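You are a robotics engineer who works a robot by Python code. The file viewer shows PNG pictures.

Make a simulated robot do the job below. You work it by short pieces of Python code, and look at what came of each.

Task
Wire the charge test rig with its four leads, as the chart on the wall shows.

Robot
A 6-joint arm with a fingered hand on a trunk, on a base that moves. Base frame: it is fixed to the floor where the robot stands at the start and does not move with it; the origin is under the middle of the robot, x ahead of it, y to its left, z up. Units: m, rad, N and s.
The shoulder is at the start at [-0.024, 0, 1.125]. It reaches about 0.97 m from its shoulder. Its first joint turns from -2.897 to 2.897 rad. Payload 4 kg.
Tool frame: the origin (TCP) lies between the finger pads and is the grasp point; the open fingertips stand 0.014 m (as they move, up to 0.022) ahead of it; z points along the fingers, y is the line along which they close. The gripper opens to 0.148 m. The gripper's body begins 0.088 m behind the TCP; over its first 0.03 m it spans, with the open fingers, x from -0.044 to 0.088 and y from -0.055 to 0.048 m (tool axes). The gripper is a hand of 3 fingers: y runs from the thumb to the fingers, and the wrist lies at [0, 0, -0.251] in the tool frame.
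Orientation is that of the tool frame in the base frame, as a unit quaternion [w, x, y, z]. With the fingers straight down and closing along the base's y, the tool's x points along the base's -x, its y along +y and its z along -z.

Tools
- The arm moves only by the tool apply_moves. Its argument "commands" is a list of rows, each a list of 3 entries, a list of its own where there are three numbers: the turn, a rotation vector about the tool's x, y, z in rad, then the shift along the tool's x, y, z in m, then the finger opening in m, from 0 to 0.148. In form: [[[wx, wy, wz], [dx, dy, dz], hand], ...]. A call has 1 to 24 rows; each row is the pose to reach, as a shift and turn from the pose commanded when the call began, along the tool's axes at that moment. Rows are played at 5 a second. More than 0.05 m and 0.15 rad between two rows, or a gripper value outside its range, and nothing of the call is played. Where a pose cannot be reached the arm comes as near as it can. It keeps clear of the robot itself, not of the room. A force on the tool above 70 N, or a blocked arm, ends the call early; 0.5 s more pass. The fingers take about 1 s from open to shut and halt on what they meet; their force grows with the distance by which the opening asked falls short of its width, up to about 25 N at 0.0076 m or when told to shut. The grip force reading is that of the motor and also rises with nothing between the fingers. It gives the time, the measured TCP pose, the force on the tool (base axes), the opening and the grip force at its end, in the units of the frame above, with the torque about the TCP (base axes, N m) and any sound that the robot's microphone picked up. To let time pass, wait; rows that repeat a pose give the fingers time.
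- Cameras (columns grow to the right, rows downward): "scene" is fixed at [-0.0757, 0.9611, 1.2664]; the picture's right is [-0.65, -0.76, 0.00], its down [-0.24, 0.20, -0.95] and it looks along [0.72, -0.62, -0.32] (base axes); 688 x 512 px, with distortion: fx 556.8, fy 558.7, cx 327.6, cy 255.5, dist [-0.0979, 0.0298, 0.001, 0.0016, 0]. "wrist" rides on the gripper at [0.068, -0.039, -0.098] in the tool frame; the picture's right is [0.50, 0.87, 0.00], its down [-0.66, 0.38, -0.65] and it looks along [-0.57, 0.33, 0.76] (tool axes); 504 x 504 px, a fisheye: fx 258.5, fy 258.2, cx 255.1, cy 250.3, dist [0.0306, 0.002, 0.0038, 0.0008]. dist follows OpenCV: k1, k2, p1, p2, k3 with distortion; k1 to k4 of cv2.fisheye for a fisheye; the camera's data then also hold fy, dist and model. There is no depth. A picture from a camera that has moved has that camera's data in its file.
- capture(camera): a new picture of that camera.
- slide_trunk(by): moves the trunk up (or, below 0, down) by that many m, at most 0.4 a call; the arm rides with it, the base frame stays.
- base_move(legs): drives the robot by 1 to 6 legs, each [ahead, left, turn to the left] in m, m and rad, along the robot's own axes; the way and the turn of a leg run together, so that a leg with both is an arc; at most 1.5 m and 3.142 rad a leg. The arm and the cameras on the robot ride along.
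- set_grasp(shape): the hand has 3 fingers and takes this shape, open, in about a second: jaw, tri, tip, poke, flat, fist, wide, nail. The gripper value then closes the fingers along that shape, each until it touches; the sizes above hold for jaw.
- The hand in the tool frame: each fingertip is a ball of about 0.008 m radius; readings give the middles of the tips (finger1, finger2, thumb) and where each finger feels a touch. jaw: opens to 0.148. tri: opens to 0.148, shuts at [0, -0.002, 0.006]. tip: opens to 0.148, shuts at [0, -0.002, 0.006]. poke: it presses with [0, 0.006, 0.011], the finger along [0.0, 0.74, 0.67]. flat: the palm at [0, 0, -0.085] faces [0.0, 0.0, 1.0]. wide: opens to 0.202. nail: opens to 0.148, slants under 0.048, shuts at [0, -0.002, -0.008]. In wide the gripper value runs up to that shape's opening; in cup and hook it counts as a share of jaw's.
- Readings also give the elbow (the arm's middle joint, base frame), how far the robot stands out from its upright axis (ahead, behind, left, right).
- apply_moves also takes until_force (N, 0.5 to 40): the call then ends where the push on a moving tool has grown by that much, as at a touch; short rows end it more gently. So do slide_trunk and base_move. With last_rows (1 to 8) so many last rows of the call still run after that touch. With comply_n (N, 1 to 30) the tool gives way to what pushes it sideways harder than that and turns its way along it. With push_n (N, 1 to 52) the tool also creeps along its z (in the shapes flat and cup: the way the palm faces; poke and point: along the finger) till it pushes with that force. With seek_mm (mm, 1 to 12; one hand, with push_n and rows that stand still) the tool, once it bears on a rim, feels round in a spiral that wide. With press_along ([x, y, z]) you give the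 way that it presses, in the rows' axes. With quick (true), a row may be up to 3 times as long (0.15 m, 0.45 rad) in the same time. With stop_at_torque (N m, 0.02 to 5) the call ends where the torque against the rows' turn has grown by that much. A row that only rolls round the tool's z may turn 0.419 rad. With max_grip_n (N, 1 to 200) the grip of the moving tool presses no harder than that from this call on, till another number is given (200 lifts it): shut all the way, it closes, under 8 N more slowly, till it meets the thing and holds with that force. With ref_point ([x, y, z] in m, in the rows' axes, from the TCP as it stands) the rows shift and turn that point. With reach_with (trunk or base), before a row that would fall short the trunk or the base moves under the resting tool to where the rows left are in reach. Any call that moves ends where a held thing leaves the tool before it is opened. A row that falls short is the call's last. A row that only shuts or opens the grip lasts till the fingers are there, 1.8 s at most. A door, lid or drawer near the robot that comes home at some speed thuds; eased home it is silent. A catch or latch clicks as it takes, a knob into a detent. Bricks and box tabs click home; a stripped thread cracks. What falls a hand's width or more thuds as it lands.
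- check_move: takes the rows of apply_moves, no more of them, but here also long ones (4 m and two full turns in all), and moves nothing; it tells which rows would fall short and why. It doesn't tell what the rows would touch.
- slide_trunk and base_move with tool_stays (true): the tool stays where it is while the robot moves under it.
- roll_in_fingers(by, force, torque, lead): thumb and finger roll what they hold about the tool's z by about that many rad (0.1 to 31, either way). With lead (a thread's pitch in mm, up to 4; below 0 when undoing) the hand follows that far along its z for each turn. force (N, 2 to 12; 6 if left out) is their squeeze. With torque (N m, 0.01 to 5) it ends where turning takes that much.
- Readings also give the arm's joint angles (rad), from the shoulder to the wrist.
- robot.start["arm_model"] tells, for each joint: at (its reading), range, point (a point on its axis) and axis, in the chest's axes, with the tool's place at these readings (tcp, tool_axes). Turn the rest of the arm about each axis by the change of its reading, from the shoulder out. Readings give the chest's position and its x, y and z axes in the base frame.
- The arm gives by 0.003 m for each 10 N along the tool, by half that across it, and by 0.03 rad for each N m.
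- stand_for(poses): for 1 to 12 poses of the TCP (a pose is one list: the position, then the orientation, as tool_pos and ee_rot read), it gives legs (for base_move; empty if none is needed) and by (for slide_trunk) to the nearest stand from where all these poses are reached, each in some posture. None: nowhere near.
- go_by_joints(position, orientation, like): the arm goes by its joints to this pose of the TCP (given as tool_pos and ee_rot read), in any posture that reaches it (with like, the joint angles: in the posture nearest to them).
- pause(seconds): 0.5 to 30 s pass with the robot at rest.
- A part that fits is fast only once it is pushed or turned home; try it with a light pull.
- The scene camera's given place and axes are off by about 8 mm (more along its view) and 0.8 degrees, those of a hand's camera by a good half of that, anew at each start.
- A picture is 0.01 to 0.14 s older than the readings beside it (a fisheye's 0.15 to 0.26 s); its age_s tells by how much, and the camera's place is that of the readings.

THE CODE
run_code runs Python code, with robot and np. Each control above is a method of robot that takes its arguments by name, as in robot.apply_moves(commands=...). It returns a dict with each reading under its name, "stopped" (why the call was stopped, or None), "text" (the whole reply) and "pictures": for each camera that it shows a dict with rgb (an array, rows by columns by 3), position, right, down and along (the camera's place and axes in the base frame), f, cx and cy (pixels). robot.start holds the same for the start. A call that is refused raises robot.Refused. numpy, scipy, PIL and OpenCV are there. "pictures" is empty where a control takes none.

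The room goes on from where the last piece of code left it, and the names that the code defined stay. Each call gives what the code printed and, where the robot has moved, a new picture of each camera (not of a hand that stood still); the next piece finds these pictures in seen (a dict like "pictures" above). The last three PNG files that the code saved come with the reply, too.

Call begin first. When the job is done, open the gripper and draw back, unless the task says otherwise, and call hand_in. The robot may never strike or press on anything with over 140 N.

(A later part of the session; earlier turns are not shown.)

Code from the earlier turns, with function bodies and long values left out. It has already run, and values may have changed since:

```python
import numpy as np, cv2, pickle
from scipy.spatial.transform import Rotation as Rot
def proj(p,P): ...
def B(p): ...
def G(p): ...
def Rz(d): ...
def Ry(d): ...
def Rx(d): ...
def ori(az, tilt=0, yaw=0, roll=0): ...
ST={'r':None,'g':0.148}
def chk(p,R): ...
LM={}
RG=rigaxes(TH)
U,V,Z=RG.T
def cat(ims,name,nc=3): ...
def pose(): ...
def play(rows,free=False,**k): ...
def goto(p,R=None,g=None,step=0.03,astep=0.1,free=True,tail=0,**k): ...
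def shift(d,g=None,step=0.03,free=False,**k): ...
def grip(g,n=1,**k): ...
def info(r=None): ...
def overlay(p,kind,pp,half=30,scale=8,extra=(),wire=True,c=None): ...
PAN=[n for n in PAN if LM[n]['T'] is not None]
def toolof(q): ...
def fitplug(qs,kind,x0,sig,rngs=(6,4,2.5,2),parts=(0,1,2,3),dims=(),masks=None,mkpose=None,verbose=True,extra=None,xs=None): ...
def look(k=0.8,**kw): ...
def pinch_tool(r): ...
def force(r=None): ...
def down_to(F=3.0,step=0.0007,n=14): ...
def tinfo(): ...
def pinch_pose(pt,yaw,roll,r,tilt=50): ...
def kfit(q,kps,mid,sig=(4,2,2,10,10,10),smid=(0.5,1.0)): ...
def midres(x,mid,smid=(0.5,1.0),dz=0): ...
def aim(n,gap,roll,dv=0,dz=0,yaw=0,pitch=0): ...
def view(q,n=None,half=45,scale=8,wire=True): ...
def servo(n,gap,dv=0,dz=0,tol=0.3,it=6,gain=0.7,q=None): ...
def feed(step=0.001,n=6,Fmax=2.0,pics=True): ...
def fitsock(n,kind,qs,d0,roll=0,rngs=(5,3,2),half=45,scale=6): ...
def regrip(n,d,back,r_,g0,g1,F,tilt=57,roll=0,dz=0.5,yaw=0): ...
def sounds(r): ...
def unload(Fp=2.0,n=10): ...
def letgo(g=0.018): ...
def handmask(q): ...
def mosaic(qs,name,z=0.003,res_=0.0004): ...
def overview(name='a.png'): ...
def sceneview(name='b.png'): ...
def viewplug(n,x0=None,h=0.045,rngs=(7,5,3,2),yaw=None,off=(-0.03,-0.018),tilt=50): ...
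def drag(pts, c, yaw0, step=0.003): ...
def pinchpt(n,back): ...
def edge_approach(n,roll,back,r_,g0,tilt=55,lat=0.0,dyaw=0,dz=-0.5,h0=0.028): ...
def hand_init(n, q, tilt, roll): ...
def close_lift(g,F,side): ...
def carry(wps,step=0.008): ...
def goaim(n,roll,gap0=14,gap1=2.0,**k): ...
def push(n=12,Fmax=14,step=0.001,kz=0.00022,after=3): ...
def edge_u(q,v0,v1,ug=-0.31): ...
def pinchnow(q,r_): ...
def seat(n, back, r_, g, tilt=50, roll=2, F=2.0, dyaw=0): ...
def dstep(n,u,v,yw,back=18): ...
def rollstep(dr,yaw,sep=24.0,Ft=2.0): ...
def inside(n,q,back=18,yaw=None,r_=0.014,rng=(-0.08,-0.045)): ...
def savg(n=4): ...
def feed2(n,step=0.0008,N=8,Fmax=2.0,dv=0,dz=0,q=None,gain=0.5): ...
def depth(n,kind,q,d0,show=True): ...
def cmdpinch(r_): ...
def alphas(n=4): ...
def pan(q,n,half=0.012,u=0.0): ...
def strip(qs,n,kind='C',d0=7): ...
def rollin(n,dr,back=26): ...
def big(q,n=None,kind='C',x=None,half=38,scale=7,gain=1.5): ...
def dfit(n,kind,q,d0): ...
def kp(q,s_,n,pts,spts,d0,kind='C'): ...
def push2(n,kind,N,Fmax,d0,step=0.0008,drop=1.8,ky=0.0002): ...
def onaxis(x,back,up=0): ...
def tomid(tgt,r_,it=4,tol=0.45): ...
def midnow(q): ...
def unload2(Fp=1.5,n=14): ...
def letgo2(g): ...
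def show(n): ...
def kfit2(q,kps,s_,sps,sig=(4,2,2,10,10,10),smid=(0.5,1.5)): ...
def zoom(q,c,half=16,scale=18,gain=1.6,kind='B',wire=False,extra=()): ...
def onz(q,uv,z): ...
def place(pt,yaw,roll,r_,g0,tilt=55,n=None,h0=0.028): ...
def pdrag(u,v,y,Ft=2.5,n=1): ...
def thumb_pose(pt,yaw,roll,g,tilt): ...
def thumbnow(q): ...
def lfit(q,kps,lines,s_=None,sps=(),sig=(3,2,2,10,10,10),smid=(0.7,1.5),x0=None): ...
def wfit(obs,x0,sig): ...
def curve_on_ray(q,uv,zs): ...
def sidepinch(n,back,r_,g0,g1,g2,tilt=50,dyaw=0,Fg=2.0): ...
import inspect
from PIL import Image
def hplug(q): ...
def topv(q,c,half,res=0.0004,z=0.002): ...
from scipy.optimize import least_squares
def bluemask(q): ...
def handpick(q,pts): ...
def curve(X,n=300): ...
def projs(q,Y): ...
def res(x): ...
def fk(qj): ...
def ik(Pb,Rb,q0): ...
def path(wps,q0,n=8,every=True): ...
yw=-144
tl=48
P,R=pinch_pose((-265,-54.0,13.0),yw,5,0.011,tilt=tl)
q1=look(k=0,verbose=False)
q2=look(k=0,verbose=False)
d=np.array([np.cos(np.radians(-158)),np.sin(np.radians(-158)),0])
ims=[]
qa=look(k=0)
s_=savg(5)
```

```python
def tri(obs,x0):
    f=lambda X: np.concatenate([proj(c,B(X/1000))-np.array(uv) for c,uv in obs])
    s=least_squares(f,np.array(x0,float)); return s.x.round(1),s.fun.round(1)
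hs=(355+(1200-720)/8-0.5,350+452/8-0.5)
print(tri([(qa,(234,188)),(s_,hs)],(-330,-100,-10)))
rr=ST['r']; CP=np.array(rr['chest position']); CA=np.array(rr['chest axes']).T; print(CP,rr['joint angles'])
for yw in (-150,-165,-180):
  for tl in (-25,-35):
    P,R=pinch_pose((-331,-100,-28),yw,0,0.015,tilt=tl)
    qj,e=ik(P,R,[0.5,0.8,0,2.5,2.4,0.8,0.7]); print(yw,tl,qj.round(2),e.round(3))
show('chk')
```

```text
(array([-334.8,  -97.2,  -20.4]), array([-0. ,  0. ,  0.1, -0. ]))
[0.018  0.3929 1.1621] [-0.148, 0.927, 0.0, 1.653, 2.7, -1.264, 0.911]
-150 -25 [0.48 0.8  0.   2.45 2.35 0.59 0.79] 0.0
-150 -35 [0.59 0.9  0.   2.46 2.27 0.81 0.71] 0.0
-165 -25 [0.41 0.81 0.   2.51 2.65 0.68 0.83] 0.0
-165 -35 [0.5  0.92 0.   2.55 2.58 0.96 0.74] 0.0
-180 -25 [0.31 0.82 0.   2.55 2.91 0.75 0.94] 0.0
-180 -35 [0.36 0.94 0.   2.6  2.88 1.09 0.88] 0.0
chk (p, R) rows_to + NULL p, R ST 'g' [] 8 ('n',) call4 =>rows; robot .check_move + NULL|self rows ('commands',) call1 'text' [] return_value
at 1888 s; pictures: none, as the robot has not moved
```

```python
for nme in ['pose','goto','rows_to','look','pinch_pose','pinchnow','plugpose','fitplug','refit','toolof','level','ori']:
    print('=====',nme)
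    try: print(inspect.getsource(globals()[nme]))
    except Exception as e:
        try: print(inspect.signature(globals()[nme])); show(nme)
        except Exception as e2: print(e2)
print({k:(v if k!='r' else '') for k,v in ST.items()})
```

```text
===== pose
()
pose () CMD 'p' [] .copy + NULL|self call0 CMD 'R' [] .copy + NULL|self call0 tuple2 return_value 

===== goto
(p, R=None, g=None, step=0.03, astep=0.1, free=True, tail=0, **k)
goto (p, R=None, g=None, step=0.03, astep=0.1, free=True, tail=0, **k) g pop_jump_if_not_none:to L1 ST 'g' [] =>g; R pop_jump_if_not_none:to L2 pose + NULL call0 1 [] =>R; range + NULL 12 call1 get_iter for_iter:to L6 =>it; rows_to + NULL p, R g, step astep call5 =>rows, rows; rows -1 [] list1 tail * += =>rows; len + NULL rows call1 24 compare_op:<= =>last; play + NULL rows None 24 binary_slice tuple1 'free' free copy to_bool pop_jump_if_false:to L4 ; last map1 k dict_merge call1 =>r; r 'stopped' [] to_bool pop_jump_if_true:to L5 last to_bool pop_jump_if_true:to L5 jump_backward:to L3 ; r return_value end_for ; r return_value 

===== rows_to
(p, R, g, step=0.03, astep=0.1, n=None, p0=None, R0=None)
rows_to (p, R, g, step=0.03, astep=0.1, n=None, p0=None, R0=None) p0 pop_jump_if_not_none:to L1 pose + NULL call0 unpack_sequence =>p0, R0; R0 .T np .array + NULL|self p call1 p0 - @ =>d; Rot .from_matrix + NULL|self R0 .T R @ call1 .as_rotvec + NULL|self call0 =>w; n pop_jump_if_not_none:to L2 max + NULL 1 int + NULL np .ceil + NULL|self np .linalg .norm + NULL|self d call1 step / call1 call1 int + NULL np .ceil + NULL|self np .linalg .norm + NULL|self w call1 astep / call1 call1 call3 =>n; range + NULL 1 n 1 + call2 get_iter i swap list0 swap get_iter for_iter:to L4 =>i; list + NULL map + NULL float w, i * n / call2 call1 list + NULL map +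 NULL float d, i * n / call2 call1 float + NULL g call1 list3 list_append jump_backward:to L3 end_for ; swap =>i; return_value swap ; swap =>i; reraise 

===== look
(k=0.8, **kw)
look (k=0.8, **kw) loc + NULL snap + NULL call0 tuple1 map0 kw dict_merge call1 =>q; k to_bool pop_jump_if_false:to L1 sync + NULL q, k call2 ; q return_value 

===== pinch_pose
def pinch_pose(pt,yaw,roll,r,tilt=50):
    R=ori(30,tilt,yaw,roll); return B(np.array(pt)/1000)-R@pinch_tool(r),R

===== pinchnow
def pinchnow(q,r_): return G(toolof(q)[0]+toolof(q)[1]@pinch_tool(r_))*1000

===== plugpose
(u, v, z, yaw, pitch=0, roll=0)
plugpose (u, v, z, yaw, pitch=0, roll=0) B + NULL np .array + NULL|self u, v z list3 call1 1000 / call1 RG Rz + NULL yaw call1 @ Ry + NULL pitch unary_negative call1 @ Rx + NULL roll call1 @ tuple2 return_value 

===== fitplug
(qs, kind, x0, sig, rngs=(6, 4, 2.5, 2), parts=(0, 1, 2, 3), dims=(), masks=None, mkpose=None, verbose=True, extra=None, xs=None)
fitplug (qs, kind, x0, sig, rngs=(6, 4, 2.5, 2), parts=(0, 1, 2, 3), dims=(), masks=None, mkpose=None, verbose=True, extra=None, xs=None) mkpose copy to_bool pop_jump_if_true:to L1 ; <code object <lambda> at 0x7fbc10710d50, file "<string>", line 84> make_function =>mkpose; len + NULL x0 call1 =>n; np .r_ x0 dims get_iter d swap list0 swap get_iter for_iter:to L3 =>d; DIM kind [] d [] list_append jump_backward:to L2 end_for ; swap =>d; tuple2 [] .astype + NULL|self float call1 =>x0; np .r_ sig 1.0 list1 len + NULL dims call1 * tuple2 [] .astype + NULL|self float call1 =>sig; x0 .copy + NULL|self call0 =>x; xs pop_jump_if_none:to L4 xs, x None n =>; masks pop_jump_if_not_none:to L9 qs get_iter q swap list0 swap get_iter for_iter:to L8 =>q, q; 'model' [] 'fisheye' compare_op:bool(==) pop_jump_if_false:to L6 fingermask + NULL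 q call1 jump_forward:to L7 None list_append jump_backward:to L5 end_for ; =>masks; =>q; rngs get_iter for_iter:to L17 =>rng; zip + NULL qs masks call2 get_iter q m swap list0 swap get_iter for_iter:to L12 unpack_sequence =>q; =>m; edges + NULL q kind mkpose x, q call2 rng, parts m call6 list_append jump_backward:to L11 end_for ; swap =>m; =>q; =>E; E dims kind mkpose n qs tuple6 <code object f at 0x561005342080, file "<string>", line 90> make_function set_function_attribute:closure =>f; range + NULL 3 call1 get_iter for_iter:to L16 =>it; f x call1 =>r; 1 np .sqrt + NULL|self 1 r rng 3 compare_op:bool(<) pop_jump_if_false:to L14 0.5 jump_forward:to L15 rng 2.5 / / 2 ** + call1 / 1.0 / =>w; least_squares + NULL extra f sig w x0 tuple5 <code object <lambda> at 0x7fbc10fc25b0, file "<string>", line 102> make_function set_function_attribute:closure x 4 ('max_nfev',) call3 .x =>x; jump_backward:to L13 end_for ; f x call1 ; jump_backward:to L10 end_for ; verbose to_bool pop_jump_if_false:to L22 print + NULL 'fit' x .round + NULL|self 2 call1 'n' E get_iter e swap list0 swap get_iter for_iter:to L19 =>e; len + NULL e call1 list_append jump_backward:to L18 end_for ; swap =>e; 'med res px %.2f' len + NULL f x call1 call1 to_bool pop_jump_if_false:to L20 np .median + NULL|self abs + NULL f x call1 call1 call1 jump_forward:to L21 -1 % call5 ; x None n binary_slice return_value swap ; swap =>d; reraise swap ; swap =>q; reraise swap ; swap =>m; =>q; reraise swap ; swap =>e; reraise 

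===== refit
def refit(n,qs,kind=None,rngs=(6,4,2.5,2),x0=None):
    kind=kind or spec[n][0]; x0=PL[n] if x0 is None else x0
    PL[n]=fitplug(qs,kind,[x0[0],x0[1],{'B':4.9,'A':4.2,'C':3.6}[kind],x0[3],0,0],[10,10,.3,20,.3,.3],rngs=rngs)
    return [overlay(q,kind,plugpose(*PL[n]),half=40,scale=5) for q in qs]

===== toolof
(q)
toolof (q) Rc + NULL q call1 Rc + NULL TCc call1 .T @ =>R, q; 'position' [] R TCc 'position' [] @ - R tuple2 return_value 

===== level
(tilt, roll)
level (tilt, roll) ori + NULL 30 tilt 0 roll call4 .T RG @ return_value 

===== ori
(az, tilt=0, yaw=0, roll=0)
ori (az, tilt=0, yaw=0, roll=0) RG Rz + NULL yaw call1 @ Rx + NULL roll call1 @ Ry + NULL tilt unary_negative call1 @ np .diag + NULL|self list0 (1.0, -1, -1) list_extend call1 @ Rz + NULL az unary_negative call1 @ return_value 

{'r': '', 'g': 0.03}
at 1888 s; pictures: none, as the robot has not moved
```

```python
show('play')
r=goto(B((-0.33,-0.085,0.07)),ori(30,35,-146,2),g=0.03,tail=0)
r=goto(B((-0.350,-0.10,0.05)),ori(30,15,-148,0),g=0.03,tail=2); info(); print(r['joint angles'])
qb=look(k=0)
rr=ST['r']; CP=np.array(rr['chest position']); CA=np.array(rr['chest axes']).T
Pv=B((-0.362,-0.104,0.0)); Rv=ori(30,-26,-160,0)
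qv_,e=ik(Pv,Rv,[0.5,0.8,0,2.5,2.4,0.8,0.7]); print(qv_.round(2),e)
qa_=np.array(rr['joint angles'])
for t in np.linspace(0,1,6):
    P,Rm=fk(qa_+(qv_-qa_)*t); print((G(CP+CA@P)*1000).round(0),(RG.T@CA@Rm[:,2]).round(2))
print(chk(Pv,Rv))
```

```text
play (rows, free=False, **k) upd + NULL robot .apply_moves () 'commands' rows map1 k dict_merge call1 call1 =>r, rows; -1 [] 2 [] ST 'g' =>; r 'stopped' [] to_bool pop_jump_if_true:to L1 'push_n' k contains_op pop_jump_if_true:to L1 'comply_n' k contains_op pop_jump_if_true:to L1 'out of reach' r 'text' [] contains_op pop_jump_if_false:to L8 resync + NULL call0 ; r 'stopped' [] to_bool pop_jump_if_false:to L2 print + NULL 'STOPPED' r 'stopped' [] call2 ; 'out of reach' r 'text' [] contains_op pop_jump_if_false:to L7 print + NULL r 'text' [] .split + NULL|self '\n' call1 get_iter l swap list0 swap get_iter for_iter:to L5 =>l; 'out of reach' l contains_op pop_jump_if_true:to L4 jump_backward:to L3 l list_append jump_backward:to L3 end_for ; swap =>l; call1 ; r 'stopped' [] copy to_bool pop_jump_if_true:to L6 ; 'reach' r 'stopped' =>; r return_value rows -1 [] unpack_sequence =>w, d; =>_; CMD 'p' [] CMD 'R' [] np .array + NULL|self d call1 @ + CMD 'p' =>; CMD 'R' [] Rot .from_rotvec + NULL|self w call1 .as_matrix + NULL|self call0 @ CMD 'R' =>; free to_bool pop_jump_if_false:to L9 blend + NULL call0 ; r return_value swap ; swap =>l; reraise 

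cmd [-350.   -99.5   49.9] meas [-350.1  -98.3   49.8] F [ 0.1  0.1 -0.4] w 0.0306 ff 0.0 r [22.9 23.8 22.9] z [5.3 6.1 5.2]
[0.099, 0.562, 0.0, 2.211, 2.817, -0.51, 0.682]
loc 1108 0 marks, res 0.00 shift [0. 0. 0.] [0. 0. 0.] tcp [-350.5  -98.5   50.6] cmd [-350.   -99.5   49.9]
[0.49 0.74 0.   2.59 2.52 0.67 0.78] 5.551115123125783e-16
[-348.  -97.   51.] [-0.22 -0.14 -0.97]
[-349. -113.   24.] [-0.1  -0.1  -0.99]
[-352. -120.    4.] [ 0.02 -0.04 -1.  ]
[-356. -120.   -7.] [ 0.15  0.02 -0.99]
[-360. -114.   -9.] [ 0.28  0.09 -0.96]
[-362. -104.    0.] [ 0.41  0.15 -0.9 ]
would fall short: row 4, 5, 8 (row 4: joint 4 at its end (1 is at the shoulder); short by 0.005 m and 0.105 rad; the last pose is in reach with the trunk moved by -0.2 m; with reach_with the robot looks for a place from which the rows are in reach)
fingertips at the last pose, as now bent (base frame): [[0.36, 0.37, 0.804], [0.375, 0.404, 0.819], [0.397, 0.37, 0.819]]
at 1890 s; pictures: scene, wrist
```

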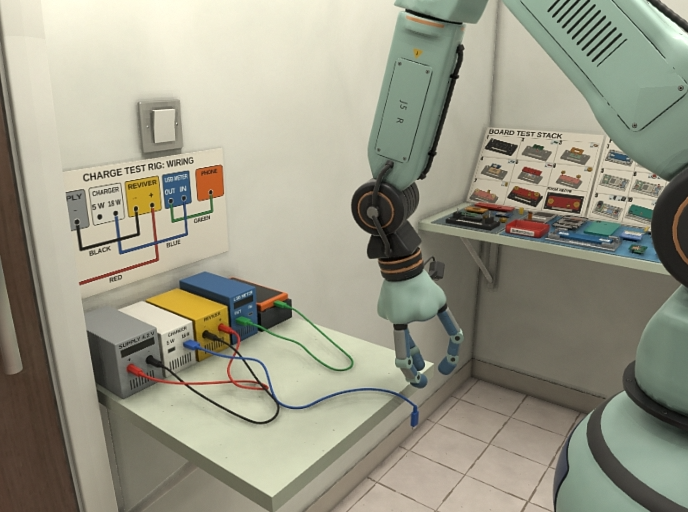

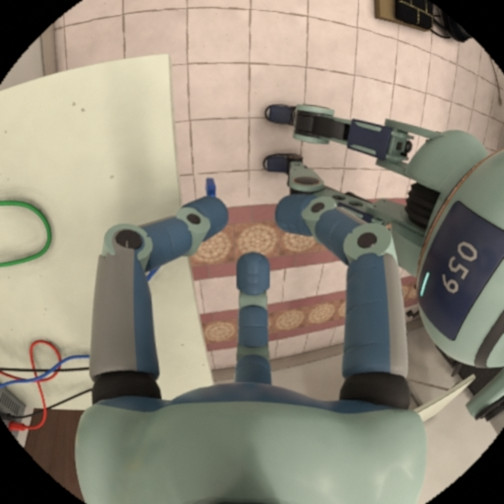

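```python
def jpath(Pt,Rt,like,n=12):
    rr=ST['r']; global CP,CA
    CP=np.array(rr['chest position']); CA=np.array(rr['chest axes']).T
    qa_=np.array(rr['joint angles']); qt,e=ik(Pt,Rt,like)
    P0,R0=fk(qa_); p0,Rc0=pose(); dP=p0-(CP+CA@P0)
    out=[]
    for t in np.linspace(0,1,n+1)[1:]:
        P,Rm=fk(qa_+(qt-qa_)*t); out.append((CP+CA@P+dP*(1-t),CA@Rm))
    return qt,out
def rows_of(out,g):
    p0,R0=pose()
    return [[list(map(float,Rot.from_matrix(R0.T@R).as_rotvec())),list(map(float,R0.T@(P-p0))),float(g)] for P,R in out]
for tgt,tl,yw in [((-340,-104,40),-15,-150),((-340,-110,35),-20,-150),((-345,-104,-5),-25,-158)]:
    qt,out=jpath(B(np.array(tgt)/1000),ori(30,tl,yw,0),[0.5,0.8,0,2.5,2.4,0.8,0.7]); print(tgt,qt.round(2),[tuple((G(P)*1000).round(0)) for P,R in out[2::3]])
    print(robot.check_move(commands=rows_of(out,0.03))['text'][:300])
```

```text
(-340, -104, 40) [0.38 0.53 0.   2.46 1.95 0.26 1.34] [(np.float64(-338.0), np.float64(-128.0), np.float64(41.0)), (np.float64(-330.0), np.float64(-138.0), np.float64(36.0)), (np.float64(-330.0), np.float64(-129.0), np.float64(35.0)), (np.float64(-340.0), np.float64(-104.0), np.float64(40.0))]
every row is in reach
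fingertips at the last pose, as now bent (base frame): [[0.382, 0.37, 0.848], [0.392, 0.408, 0.857], [0.419, 0.378, 0.857]]
(-340, -110, 35) [0.45 0.57 0.   2.49 2.08 0.38 1.13] [(np.float64(-339.0), np.float64(-129.0), np.float64(36.0)), (np.float64(-333.0), np.float64(-140.0), np.float64(29.0)), (np.float64(-333.0), np.float64(-133.0), np.float64(27.0)), (np.float64(-340.0), np.float64(-110.0), np.float64(35.0))]
every row is in reach
fingertips at the last pose, as now bent (base frame): [[0.384, 0.365, 0.841], [0.394, 0.402, 0.853], [0.421, 0.372, 0.853]]
(-345, -104, -5) [0.46 0.74 0.   2.53 2.48 0.61 0.83] [(np.float64(-346.0), np.float64(-117.0), np.float64(19.0)), (np.float64(-345.0), np.float64(-122.0), np.float64(-2.0)), (np.float64(-345.0), np.float64(-117.0), np.float64(-11.0)), (np.float64(-345.0), np.float64(-104.0), np.float64(-5.0))]
every row is in reach
fingertips at the last pose, as now bent (base frame): [[0.377, 0.373, 0.8], [0.391, 0.407, 0.814], [0.414, 0.374, 0.814]]
at 1890 s; pictures: scene, wrist
```

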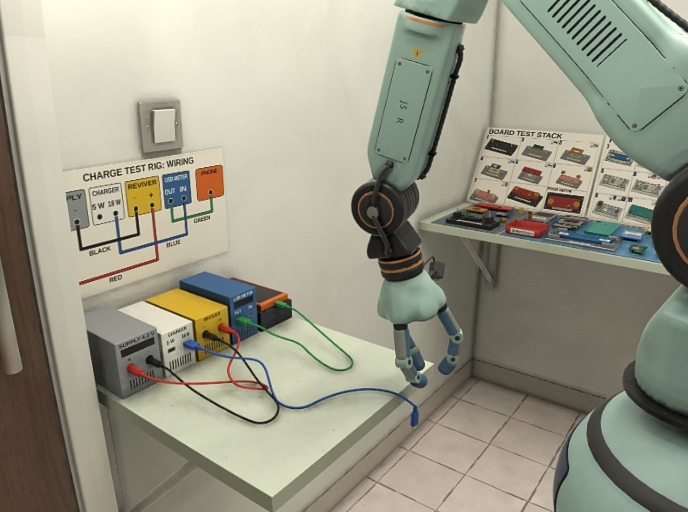

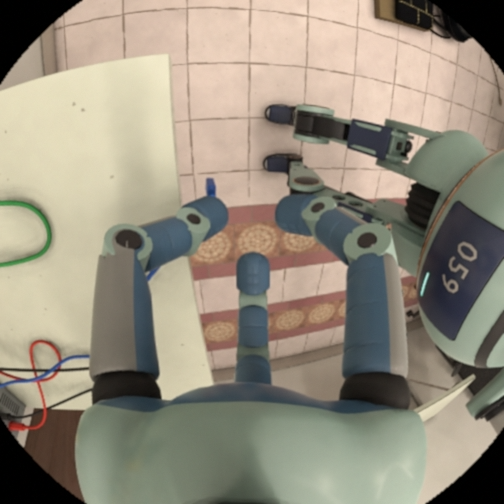

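```python
qt,out=jpath(B((-0.340,-0.110,0.037)),ori(30,-20,-150,0),[0.5,0.8,0,2.5,2.4,0.8,0.7],n=16)
rows=rows_of(out,0.03); r=play(rows+[rows[-1]]*2,free=True); info(); print(r['joint angles'],r['chest position'])
qb=look(k=0)
r=goto(B((-0.346,-0.104,0.0)),ori(30,-24,-157,0),step=0.008,astep=0.04,tail=2); info(); print(r['joint angles'],r['chest position'])
qc=look(k=0); s_=savg(5)
cat([zoom(o,proj(o,B((-0.335,-0.097,-0.04))),half=45,scale=7,gain=1.1,kind='C') for o in (qb,qc)]+[np.array(Image.fromarray(s_['rgb'][360:450,370:460]).resize((630,630),Image.BICUBIC))],'c.png',3)
```

```text
cmd [-339.8 -109.8   36.8] meas [-339.5 -109.5   36.4] F [-0.   0.3 -0. ] w 0.0306 ff 0.0 r [22.9 23.8 22.9] z [5.3 6.1 5.2]
[0.445, 0.562, 0.0, 2.484, 2.073, 0.372, 1.143] [0.018, 0.3929, 1.1621]
Traceback (most recent call last):
  File "code322", line 3, in <module>
    qb=look(k=0)
ValueError: matmul: Input operand 1 has a mismatch in its core dimension 0, with gufunc signature (n?,k),(k,m?)->(n?,m?) (size 300 is different from 3)
at 1894 s; pictures: scene, wrist
```

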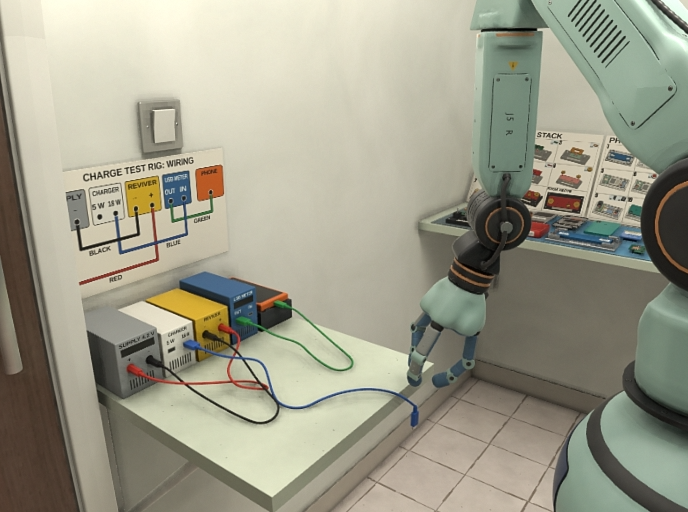

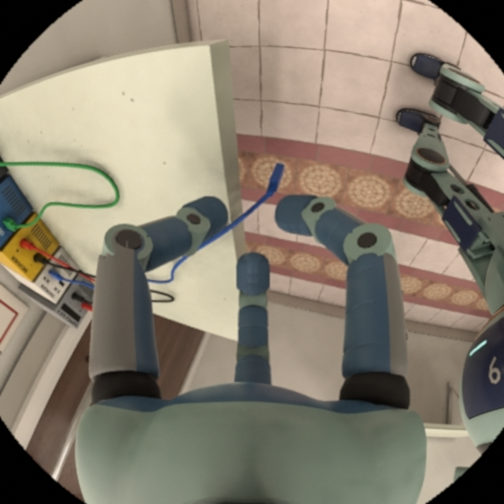

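```python
import types,dis
mine={'X','X0','Y','res','curve','projs','tri','path','fk','ik','ob','sol','CP','CA','AM','rr','d','W','a','b','c','Pv','Rv','out','rows','qt','ims','yw','tl','hs','P','R','Rm','p','q','r','x','ok','s_','U','im','e','t','up','topv','hplug','jpath','rows_of','bluemask','handpick','ndi','qa','qb','qv','q0','qn','q1','q2','qj','p0','R0','nme','k_','qq','pts','u','v','z','dd','dz','tgt','i','qv_','qa_'}
def gl(co):
    s={i.argval for i in dis.get_instructions(co) if i.opname=='LOAD_GLOBAL'}
    for k in co.co_consts:
        if isinstance(k,types.CodeType): s|=gl(k)
    return s
for n_,f_ in list(globals().items()):
    if isinstance(f_,types.FunctionType) and f_.__globals__ is globals():
        s=gl(f_.__code__)&mine
        if s and n_ not in mine: print(n_,s)
```

```text
fk_chest {'AM'}
addt {'U'}
observe {'res'}
loc {'U', 'res'}
edge_v {'U'}
mosaic {'U'}
sceneview {'U'}
edge_u {'U'}
at 1894 s; pictures: none, as the robot has not moved
```

```python
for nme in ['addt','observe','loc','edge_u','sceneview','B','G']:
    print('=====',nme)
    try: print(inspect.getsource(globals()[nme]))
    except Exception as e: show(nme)
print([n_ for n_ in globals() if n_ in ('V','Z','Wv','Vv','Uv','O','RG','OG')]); print(RG); print(globals().get('V'),globals().get('Z'))
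```

```text
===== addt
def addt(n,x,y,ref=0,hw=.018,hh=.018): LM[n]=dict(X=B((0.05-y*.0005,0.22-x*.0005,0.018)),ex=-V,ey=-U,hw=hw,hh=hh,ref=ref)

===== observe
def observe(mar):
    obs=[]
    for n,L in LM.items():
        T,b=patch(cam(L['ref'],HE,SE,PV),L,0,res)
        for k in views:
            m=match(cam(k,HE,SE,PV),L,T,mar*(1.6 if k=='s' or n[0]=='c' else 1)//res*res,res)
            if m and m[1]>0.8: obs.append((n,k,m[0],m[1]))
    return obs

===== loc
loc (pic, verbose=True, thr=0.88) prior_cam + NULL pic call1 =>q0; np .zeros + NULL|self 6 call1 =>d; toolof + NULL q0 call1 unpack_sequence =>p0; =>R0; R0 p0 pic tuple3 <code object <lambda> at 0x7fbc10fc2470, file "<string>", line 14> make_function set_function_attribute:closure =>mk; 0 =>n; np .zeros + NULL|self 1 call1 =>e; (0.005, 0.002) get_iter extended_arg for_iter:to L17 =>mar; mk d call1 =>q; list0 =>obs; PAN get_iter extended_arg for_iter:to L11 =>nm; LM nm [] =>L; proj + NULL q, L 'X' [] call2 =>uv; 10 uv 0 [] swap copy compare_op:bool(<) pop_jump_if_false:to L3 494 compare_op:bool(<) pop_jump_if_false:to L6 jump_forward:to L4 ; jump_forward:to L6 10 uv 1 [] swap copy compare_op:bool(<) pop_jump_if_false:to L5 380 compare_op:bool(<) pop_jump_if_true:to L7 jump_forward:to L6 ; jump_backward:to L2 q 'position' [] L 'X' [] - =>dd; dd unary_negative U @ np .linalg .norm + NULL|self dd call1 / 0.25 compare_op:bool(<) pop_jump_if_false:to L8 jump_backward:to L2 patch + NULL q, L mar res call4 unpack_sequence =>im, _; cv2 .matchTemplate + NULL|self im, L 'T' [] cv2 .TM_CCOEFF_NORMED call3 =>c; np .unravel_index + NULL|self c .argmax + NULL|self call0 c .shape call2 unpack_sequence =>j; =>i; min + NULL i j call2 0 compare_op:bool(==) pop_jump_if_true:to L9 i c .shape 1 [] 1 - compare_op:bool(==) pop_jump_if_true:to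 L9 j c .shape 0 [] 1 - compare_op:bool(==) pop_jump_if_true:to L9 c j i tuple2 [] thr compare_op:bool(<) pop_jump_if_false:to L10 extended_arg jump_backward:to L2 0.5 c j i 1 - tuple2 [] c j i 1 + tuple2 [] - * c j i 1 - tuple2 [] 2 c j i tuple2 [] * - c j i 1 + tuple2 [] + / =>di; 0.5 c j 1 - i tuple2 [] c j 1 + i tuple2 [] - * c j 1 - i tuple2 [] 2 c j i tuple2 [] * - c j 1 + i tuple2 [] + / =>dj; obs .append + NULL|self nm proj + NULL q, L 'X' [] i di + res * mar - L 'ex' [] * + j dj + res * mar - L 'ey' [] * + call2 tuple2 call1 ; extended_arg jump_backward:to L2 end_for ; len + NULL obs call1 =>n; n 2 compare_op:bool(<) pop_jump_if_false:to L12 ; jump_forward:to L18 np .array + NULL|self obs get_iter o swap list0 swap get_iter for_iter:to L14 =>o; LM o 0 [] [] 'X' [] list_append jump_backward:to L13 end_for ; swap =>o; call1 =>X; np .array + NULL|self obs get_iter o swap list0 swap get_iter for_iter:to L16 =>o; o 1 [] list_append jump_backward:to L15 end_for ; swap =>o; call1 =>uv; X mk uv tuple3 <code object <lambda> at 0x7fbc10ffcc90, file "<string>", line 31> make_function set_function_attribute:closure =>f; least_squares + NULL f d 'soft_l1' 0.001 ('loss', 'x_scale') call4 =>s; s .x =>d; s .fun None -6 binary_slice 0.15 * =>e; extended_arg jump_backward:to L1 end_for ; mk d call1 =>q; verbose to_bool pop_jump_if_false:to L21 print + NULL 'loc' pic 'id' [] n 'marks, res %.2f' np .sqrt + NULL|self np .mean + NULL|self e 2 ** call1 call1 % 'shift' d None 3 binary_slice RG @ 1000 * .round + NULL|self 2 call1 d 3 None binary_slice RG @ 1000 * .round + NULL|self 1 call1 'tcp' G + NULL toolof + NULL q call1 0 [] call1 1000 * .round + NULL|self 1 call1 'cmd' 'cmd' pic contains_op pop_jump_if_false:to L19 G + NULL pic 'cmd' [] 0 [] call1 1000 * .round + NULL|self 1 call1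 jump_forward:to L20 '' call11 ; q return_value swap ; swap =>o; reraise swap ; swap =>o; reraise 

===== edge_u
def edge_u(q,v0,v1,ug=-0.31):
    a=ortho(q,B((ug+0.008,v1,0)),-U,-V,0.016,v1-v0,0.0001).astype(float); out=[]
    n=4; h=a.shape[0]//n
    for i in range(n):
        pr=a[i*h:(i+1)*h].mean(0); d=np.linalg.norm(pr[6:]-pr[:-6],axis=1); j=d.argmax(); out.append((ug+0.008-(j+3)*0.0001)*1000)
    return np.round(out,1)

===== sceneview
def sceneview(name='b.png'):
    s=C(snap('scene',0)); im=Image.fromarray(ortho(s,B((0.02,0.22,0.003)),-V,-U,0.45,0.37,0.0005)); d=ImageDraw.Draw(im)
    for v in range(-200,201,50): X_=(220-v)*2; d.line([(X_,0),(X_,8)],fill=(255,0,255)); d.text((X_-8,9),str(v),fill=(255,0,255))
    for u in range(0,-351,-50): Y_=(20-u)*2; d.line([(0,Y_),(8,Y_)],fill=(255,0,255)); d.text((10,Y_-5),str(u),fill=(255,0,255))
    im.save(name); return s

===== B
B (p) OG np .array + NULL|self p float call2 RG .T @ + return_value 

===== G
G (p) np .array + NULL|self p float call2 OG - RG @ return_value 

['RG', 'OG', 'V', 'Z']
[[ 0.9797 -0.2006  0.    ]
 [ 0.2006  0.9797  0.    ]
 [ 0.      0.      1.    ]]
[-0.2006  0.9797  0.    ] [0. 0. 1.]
at 1894 s; pictures: none, as the robot has not moved
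```

```python
U=RG[:,0].copy()
for nm in list(PAN)[:4]:
    L=LM[nm]; print(nm,L['hw'],L['hh'],L['T'].shape, 2*L['hw']/L['T'].shape[1],2*L['hh']/L['T'].shape[0])
show('patch')
```

```text
S+ 0.009 0.009 (73, 73, 3) 0.0002465753424657534 0.0002465753424657534
S- 0.009 0.009 (73, 73, 3) 0.0002465753424657534 0.0002465753424657534
C5 0.009 0.009 (73, 73, 3) 0.0002465753424657534 0.0002465753424657534
C18 0.009 0.009 (73, 73, 3) 0.0002465753424657534 0.0002465753424657534
patch (p, L, mar, res, mask=False) round + NULL L 'hw' [] res / call1 res * mar + =>hw; round + NULL L 'hh' [] res / call1 res * mar + =>hh; int + NULL round + NULL 2 hw * res / call1 call1 1 + =>n; int + NULL round + NULL 2 hh * res / call1 call1 1 + =>m; np .meshgrid + NULL|self np .linspace + NULL|self hw unary_negative hw, n call3 np .linspace + NULL|self hh unary_negative hh, m call3 call2 unpack_sequence =>I, J; L 'X' [] I (Ellipsis, None) [] L 'ex' [] * + J (Ellipsis, None) [] L 'ey' [] * + =>P; proj + NULL p, P .reshape + NULL|self -1 3 call2 call2 .reshape + NULL|self m, n 2 call3 .astype + NULL|self np .float32 call1 =>uv; cv2 .remap + NULL|self p 'rgb' [] uv (Ellipsis, 0) [] uv (Ellipsis, 1) [] cv2 .INTER_CUBIC call4 .astype + NULL|self np .float32 call1 =>im; p 'model' [] 'fisheye' compare_op:bool(==) pop_jump_if_false:to L1 cv2 .remap + NULL|self HM uv (Ellipsis, 0) [] uv (Ellipsis, 1) [] cv2 .INTER_NEAREST 255 ('borderValue',) call5 =>bad; im, bad tuple2 return_value np .zeros + NULL|self m, n tuple2 call1 =>bad; im, bad tuple2 return_value
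at 1894 s; pictures: none, as the robot has not moved
```

```python
res=0.00025
qb=look(k=0)
r=goto(B((-0.346,-0.104,0.002)),ori(30,-24,-157,0),step=0.008,astep=0.04,tail=2); info(); print(r['joint angles'],r['chest position'])
qc=look(k=0); s_=savg(5)
cat([zoom(o,proj(o,B((-0.335,-0.097,-0.04))),half=45,scale=7,gain=1.1,kind='C') for o in (qb,qc)]+[np.array(Image.fromarray(s_['rgb'][360:450,370:460]).resize((630,630),Image.BICUBIC))],'c.png',3)
```

```text
loc 1110 6 marks, res 0.11 shift [-0.19 -0.12  0.13] [ 0.8 -0.6  1.2] tcp [-340.4 -110.2   35.9] cmd [-339.8 -109.8   36.8]
cmd [-345.6 -103.9    1.7] meas [-344.8 -103.8    1. ] F [ 0. -0. -0.] w 0.0306 ff 0.1 r [22.9 23.8 22.9] z [5.3 6.1 5.2]
[0.45, 0.707, 0.0, 2.52, 2.436, 0.562, 0.864] [0.018, 0.3929, 1.1621]
loc 1111 6 marks, res 0.07 shift [-0.23  0.15  0.34] [ 3.3 -1.8  1.2] tcp [-346.2 -104.4    1.6] cmd [-345.6 -103.9    1.7]
at 1896 s; pictures: scene, wrist, c.png
```

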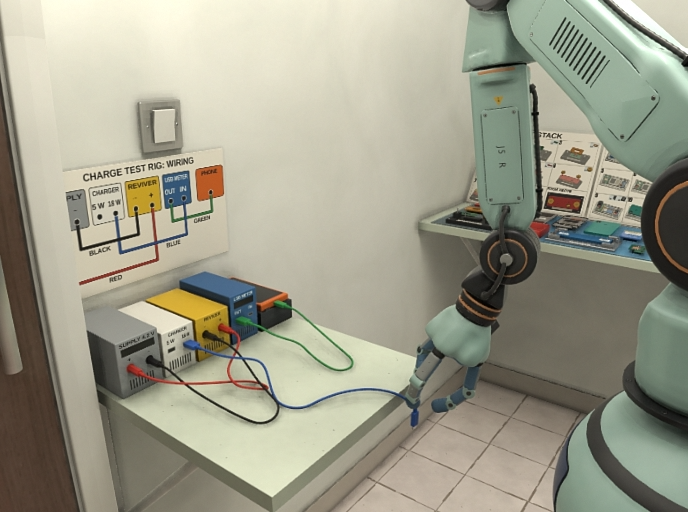

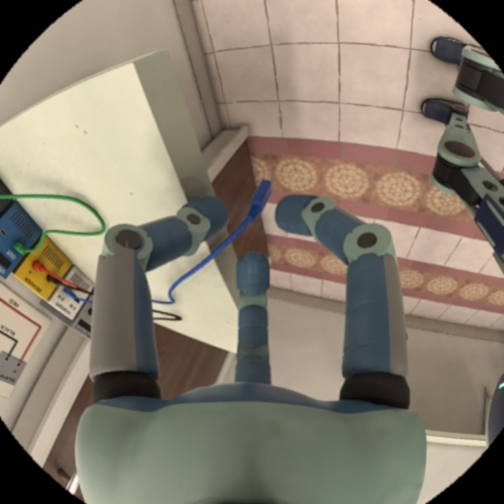

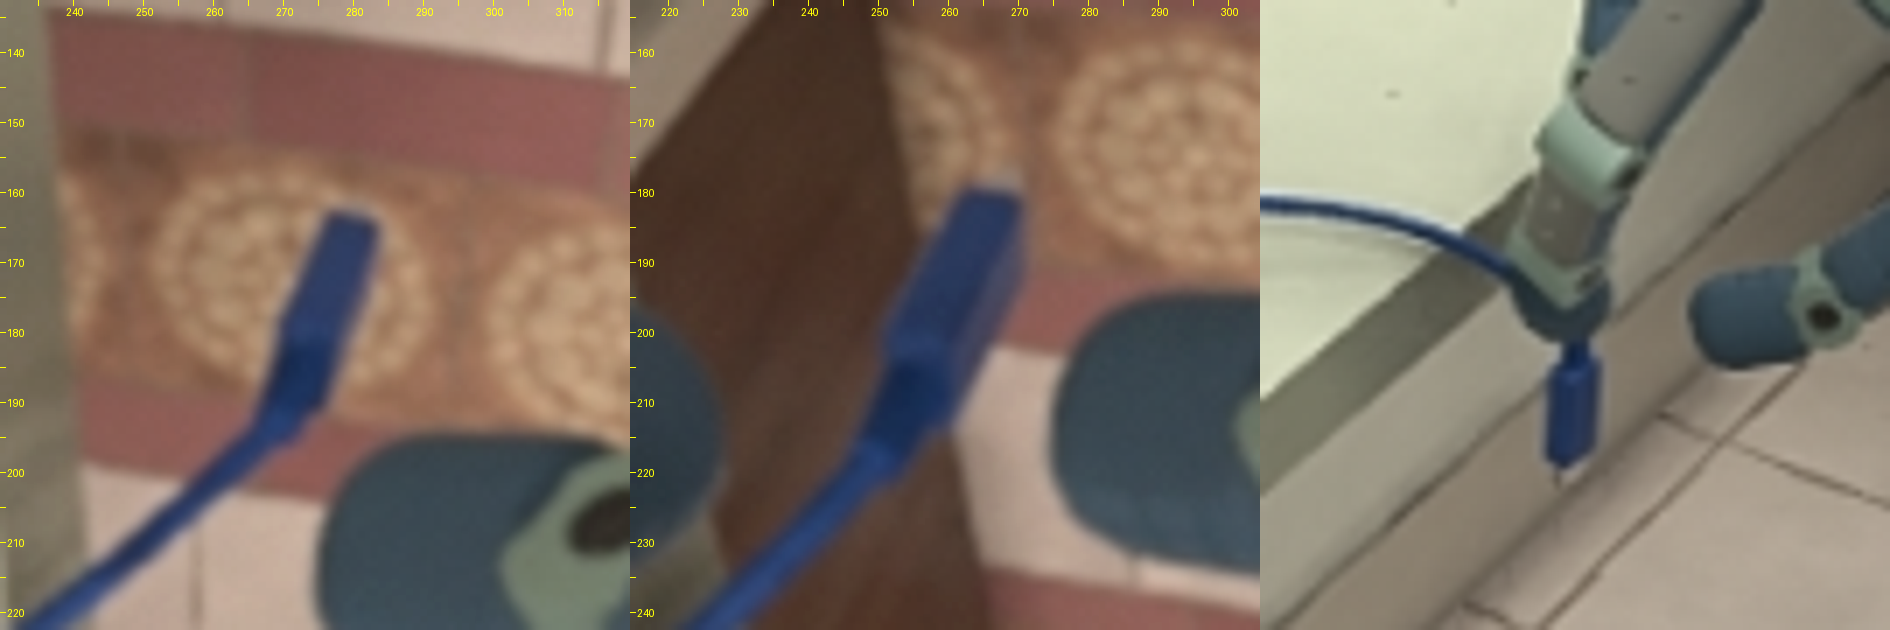

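```python
def hangpose(x,q=None):
    return B(np.array(x[:3])/1000), RG@Rz(x[3])@Rx(x[5])@Ry(90-x[4])
best=[]
for psi in (-200,-180,-160):
    xh=fitplug([qb,qc,s_],'C',[-334.5,-97,-54,psi,0,0],[6,6,6,25,10,10],rngs=(5,3,2,1.5),parts=(0,3),mkpose=hangpose); best.append(xh)
xh=best[1]
cat([overlay(o,'C',hangpose(xh),half=30 if o['model']=='fisheye' else 15,scale=10 if o['model']=='fisheye' else 20) for o in (qb,qc,s_)],'c.png',3)
```

```text
fit [-334.64  -97.34  -53.17 -184.97   -0.37   -1.16] n [44, 59, 25] med res px 0.21
fit [-334.61  -97.35  -53.12 -184.8    -0.44   -1.34] n [44, 57, 25] med res px 0.20
fit [-334.62  -97.37  -53.14 -184.58   -0.52   -1.29] n [44, 59, 25] med res px 0.21
at 1896 s; pictures: c.png
```

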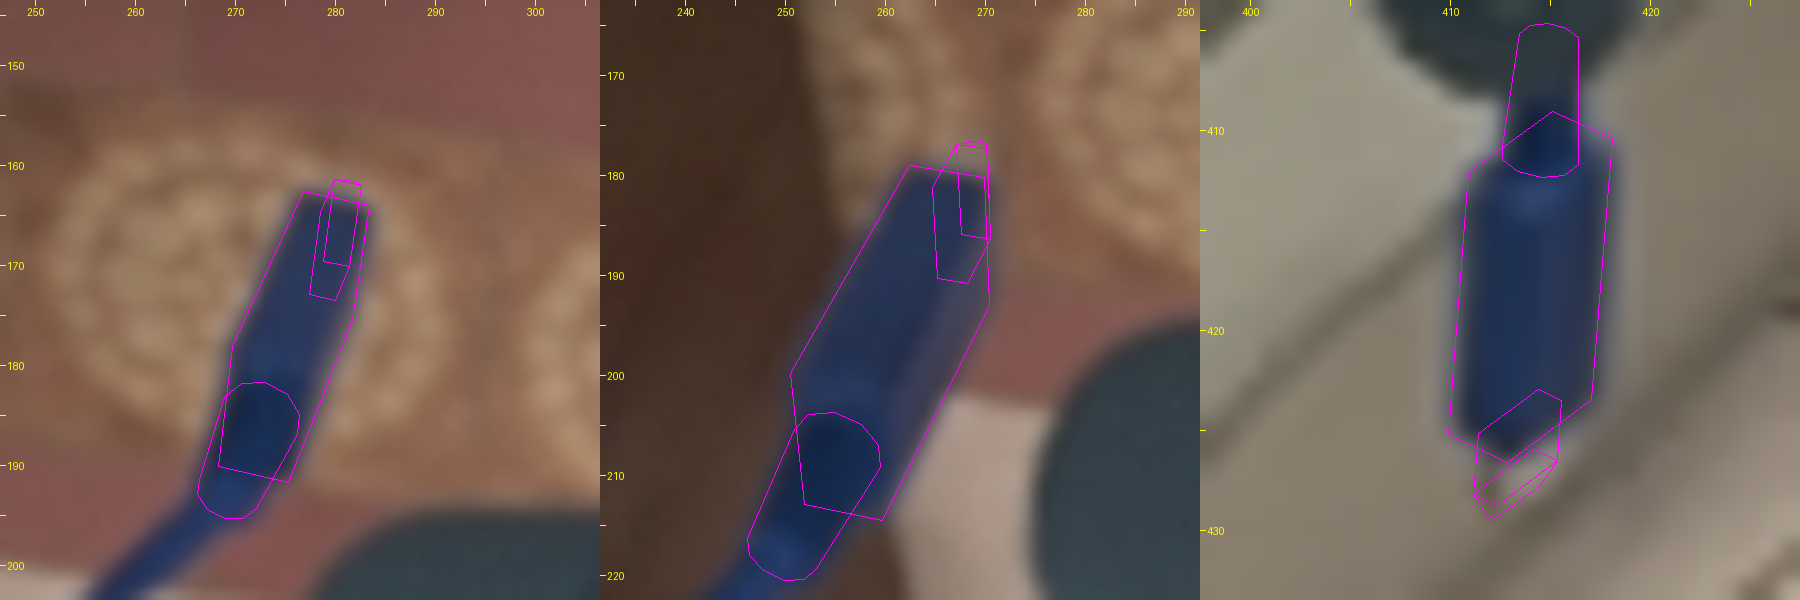

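```python
p_,R_=toolof(qc)
def ray_tool(uv):
    # direction of pixel in tool frame
    f=lambda a: proj(qc,qc['position']+R_@np.array([a[0],a[1],0.1]))-np.array(uv)
    s=least_squares(f,[-0.07,0.04]); return R_.T@(qc['position']-p_), np.array([s.x[0],s.x[1],0.1])
for nm,uv in [('thumb DIP',(211,226)),('thumb PIP',(146,245)),('thumb DIP out edge',(199,215)),('PIP edge',(128,235)),('PIP edge2',(163,252))]:
    o_,d_=ray_tool(uv)
    print(nm,[((o_+d_*(xx-o_[0])/d_[0])*1000).round(1) for xx in (0.008,0.010)])
for nm,uv in [('f1 DIP',(288,222)),('f1 PIP',(343,247))]:
    o_,d_=ray_tool(uv); n_=np.array([0.5,-0.866,0])
    for w_ in (0.008,0.010):
        X_=(o_+d_*(w_-o_@n_)/(d_@n_))*1000; print(nm,'r %.1f z %.1f'%(X_@np.array([.866,.5,0]),X_[2]))
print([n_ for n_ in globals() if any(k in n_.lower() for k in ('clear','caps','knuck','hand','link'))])
```

```text
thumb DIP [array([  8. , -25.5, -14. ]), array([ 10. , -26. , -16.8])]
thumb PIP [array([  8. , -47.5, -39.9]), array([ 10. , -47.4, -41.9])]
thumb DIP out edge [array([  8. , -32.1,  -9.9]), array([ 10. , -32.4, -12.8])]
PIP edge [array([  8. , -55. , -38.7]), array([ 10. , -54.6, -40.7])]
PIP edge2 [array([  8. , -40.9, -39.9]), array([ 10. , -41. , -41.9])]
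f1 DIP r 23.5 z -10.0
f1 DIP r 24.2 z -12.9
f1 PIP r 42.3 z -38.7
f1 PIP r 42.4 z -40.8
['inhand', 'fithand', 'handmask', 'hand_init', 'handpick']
at 1896 s; pictures: none, as the robot has not moved
```

```python
rr=ST['r']; CP=np.array(rr['chest position']); CA=np.array(rr['chest axes']).T
def hang_grasp(xh,back,tau,dpsi,drho,r_=0.0142):
    Pp,Rp=hangpose(xh); Rh=Rp@RG.T@ori(30,tau,dpsi,drho)
    return Pp-Rp[:,0]*back/1000-Rh@pinch_tool(r_),Rh
for tau,dpsi,drho in [(60,0,-8),(60,0,-12),(62,-4,-6),(60,-6,-4),(58,-8,-4),(58,-6,-8),(64,-5,-3),(60,-8,0)]:
    P,R=hang_grasp(xh,19.5,tau,dpsi,drho); qj,e=ik(P,R,rr['joint angles']); q2_,e=ik(P-U*0.010,R,rr['joint angles']); print(tau,dpsi,drho,qj.round(2),q2_[3:5].round(2))
print(rr['joint angles'],ik(*pose(),rr['joint angles'])[0].round(3))
```

```text
60 0 -8 [0.38 0.9  0.   2.57 2.81 0.93 0.89] [2.6 2.8]
60 0 -12 [0.41 0.9  0.   2.56 2.74 0.91 0.85] [2.58 2.73]
62 -4 -6 [0.41 0.88 0.   2.55 2.72 0.86 0.99] [2.58 2.72]
60 -6 -4 [0.43 0.91 0.   2.56 2.7  0.93 1.03] [2.58 2.69]
58 -8 -4 [0.47 0.94 0.   2.56 2.64 0.98 1.04] [2.58 2.64]
58 -6 -8 [0.48 0.94 0.   2.56 2.62 0.97 0.96] [2.58 2.62]
64 -5 -3 [0.39 0.86 0.   2.55 2.74 0.8  1.06] [2.57 2.74]
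60 -8 0 [0.43 0.91 0.   2.56 2.71 0.93 1.1 ] [2.59 2.71]
[0.45, 0.707, 0.0, 2.52, 2.436, 0.562, 0.864] [0.454 0.705 0.    2.526 2.443 0.566 0.855]
at 1896 s; pictures: none, as the robot has not moved
```

```python
GP=(62,-5,-4)
P,R=hang_grasp(xh,19.5,*GP); Pa=P+Z*0.018-U*0.003
print(ik(P,R,rr['joint angles'])[0].round(3),ik(Pa,R,rr['joint angles'])[0].round(3)); print(chk(Pa,R)[:200])
r=goto(Pa,R,g=0.024,step=0.004,astep=0.04,tail=3); info(); print(r['joint angles'],r['chest position'])
qd=look(k=0.6); s_=savg(4)
xh2=fitplug([qb,qc,qd,s_],'C',xh,[6,6,6,25,10,10],rngs=(3,2,1.5),parts=(0,3),mkpose=hangpose)
cat([overlay(o,'C',hangpose(xh2),half=45 if o['model']=='fisheye' else 22,scale=7 if o['model']=='fisheye' else 14)[:616,:616] for o in (qd,s_)],'c.png',2)
```

```text
[0.408 0.884 0.    2.555 2.724 0.865 1.03 ] [0.416 0.821 0.    2.591 2.708 0.838 1.042]
would fall short: row 6, 7, 8 (row 6: joint 3 at its end (1 is at the shoulder); short by 0.002 m and 0.052 rad; the last pose is in reach with the trunk moved by -0.3 m; with reach_with the robot loo
['out of reach, approached as far as the arm can: row 9 (row 9: joint 3 at its end (1 is at the shoulder); short by 0.003 m and 0.035 rad)']
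cmd [-344.6 -100.3  -11.8] meas [-344.6 -100.3  -11.8] F [-0.5  0.   0.6] w 0.0244 ff 0.1 r [20.1 20.6 20. ] z [6.1 6.2 5.3]
    out of reach, approached as far as the arm can: row 9 (row 9: joint 3 at its end (1 is at the shoulder); short by 0.003 m and 0.035 rad)
[0.431, 0.784, 0.0, 2.559, 2.62, 0.733, 0.976] [0.0181, 0.393, 1.1621]
loc 1117 7 marks, res 0.12 shift [-2.07  0.56  0.08] [-0.7 -1.   4.2] tcp [-346.9  -99.8  -11.2] cmd [-344.6 -100.3  -11.8]
fit [-334.75  -97.76  -53.71 -183.74    0.24    1.9 ] n [46, 59, 65, 24] med res px 0.25
at 1898 s; pictures: scene, wrist, c.png
```

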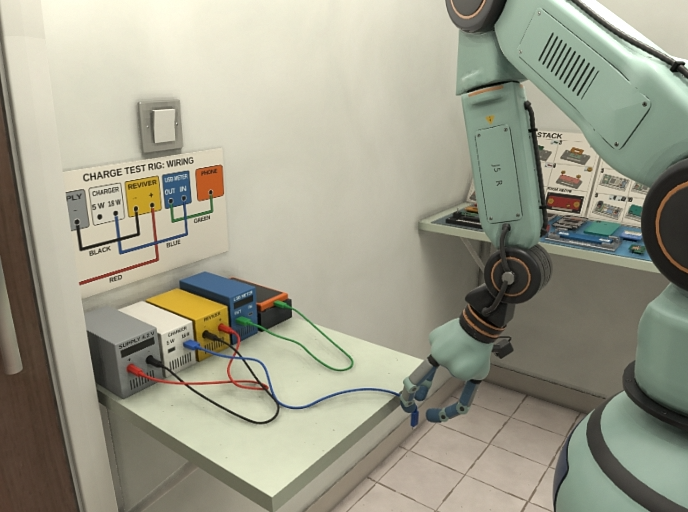

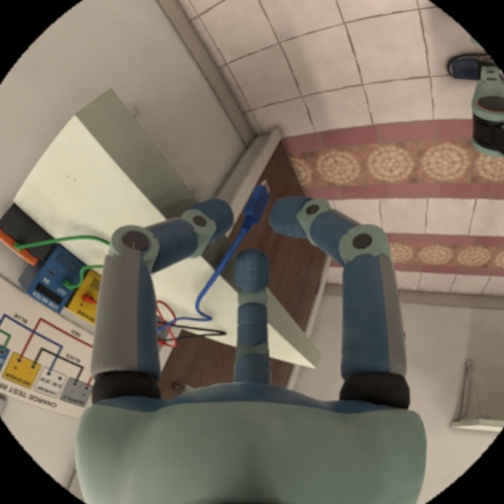

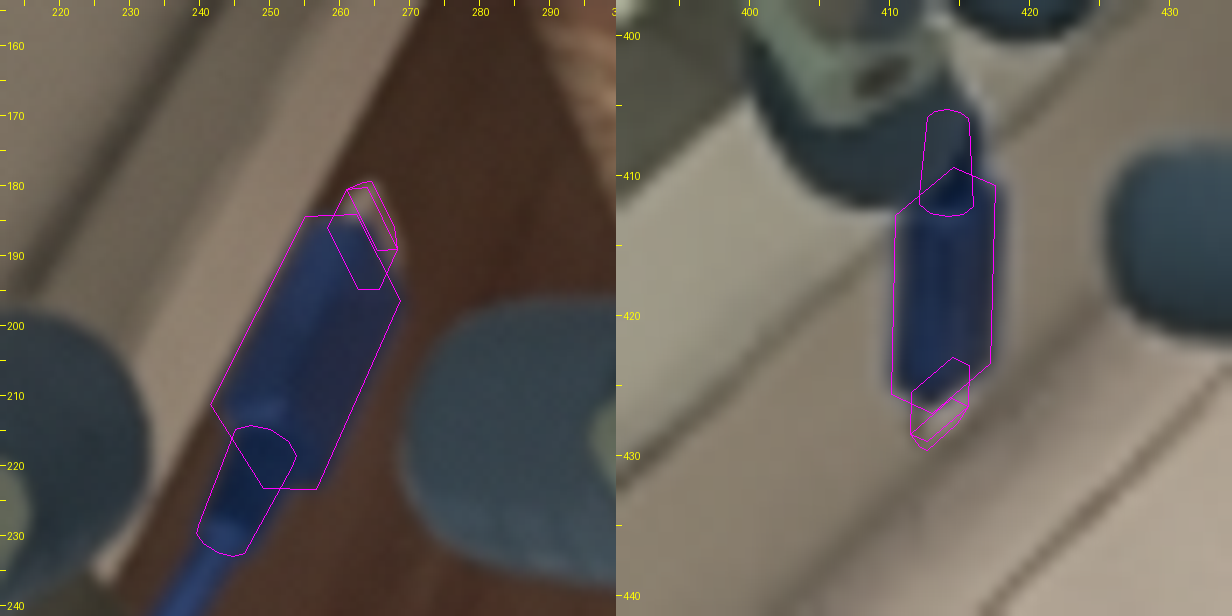

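```python
xh=np.array([-334.65,-97.5,-53.3,-184.3,-0.2,-0.3])
def relerr(q,back=19.5,r_=0.0142):
    x=fitplug([q],'C',xh,[1.3,1.3,1.3,3,2,2],rngs=(3,2,1.5),parts=(0,3),mkpose=hangpose)
    Pp,Rp=hangpose(x); p,R=toolof(q); e=Pp-Rp[:,0]*back/1000-(p+R@pinch_tool(r_))
    print('   plug point from pinch, plug axes (fwd,left,top)',(Rp.T@e*1000).round(2)); return x,e
P,R=hang_grasp(xh,19.5,*GP)
p0,R0=pose()
r=goto(P+Z*0.006+U*0.0005,R0,step=0.003,astep=0.03,tail=1,free=False)
r=goto(P,R,step=0.002,astep=0.02,tail=3,free=False); info(); print(r['joint angles'])
q=look(k=0); x,e=relerr(q); s_=savg(4)
cat([overlay(q,'C',hangpose(x),half=44,scale=7)[:616,:616],overlay(s_,'C',hangpose(xh),half=22,scale=14)[:616,:616]],'c.png',2)
```

```text
cmd [-343.8  -97.7  -31.9] meas [-341.3  -98.3  -31.1] F [-0.1 -0.   0.3] w 0.0244 ff 0.1 r [20.1 20.6 20. ] z [6.1 6.2 5.3]
[0.389, 0.871, 0.0, 2.55, 2.749, 0.843, 1.014]
loc 1122 6 marks, res 0.11 shift [-0.72 -0.62  0.22] [ 1.5 -1.7  0.4] tcp [-342.6  -98.8  -31.3] cmd [-343.8  -97.7  -31.9]
fit [-334.4   -97.52  -53.24 -186.55   -0.27    0.1 ] n [78] med res px 0.24
   plug point from pinch, plug axes (fwd,left,top) [ 0.61 -1.07  1.13]
at 1902 s; pictures: scene, wrist, c.png
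```

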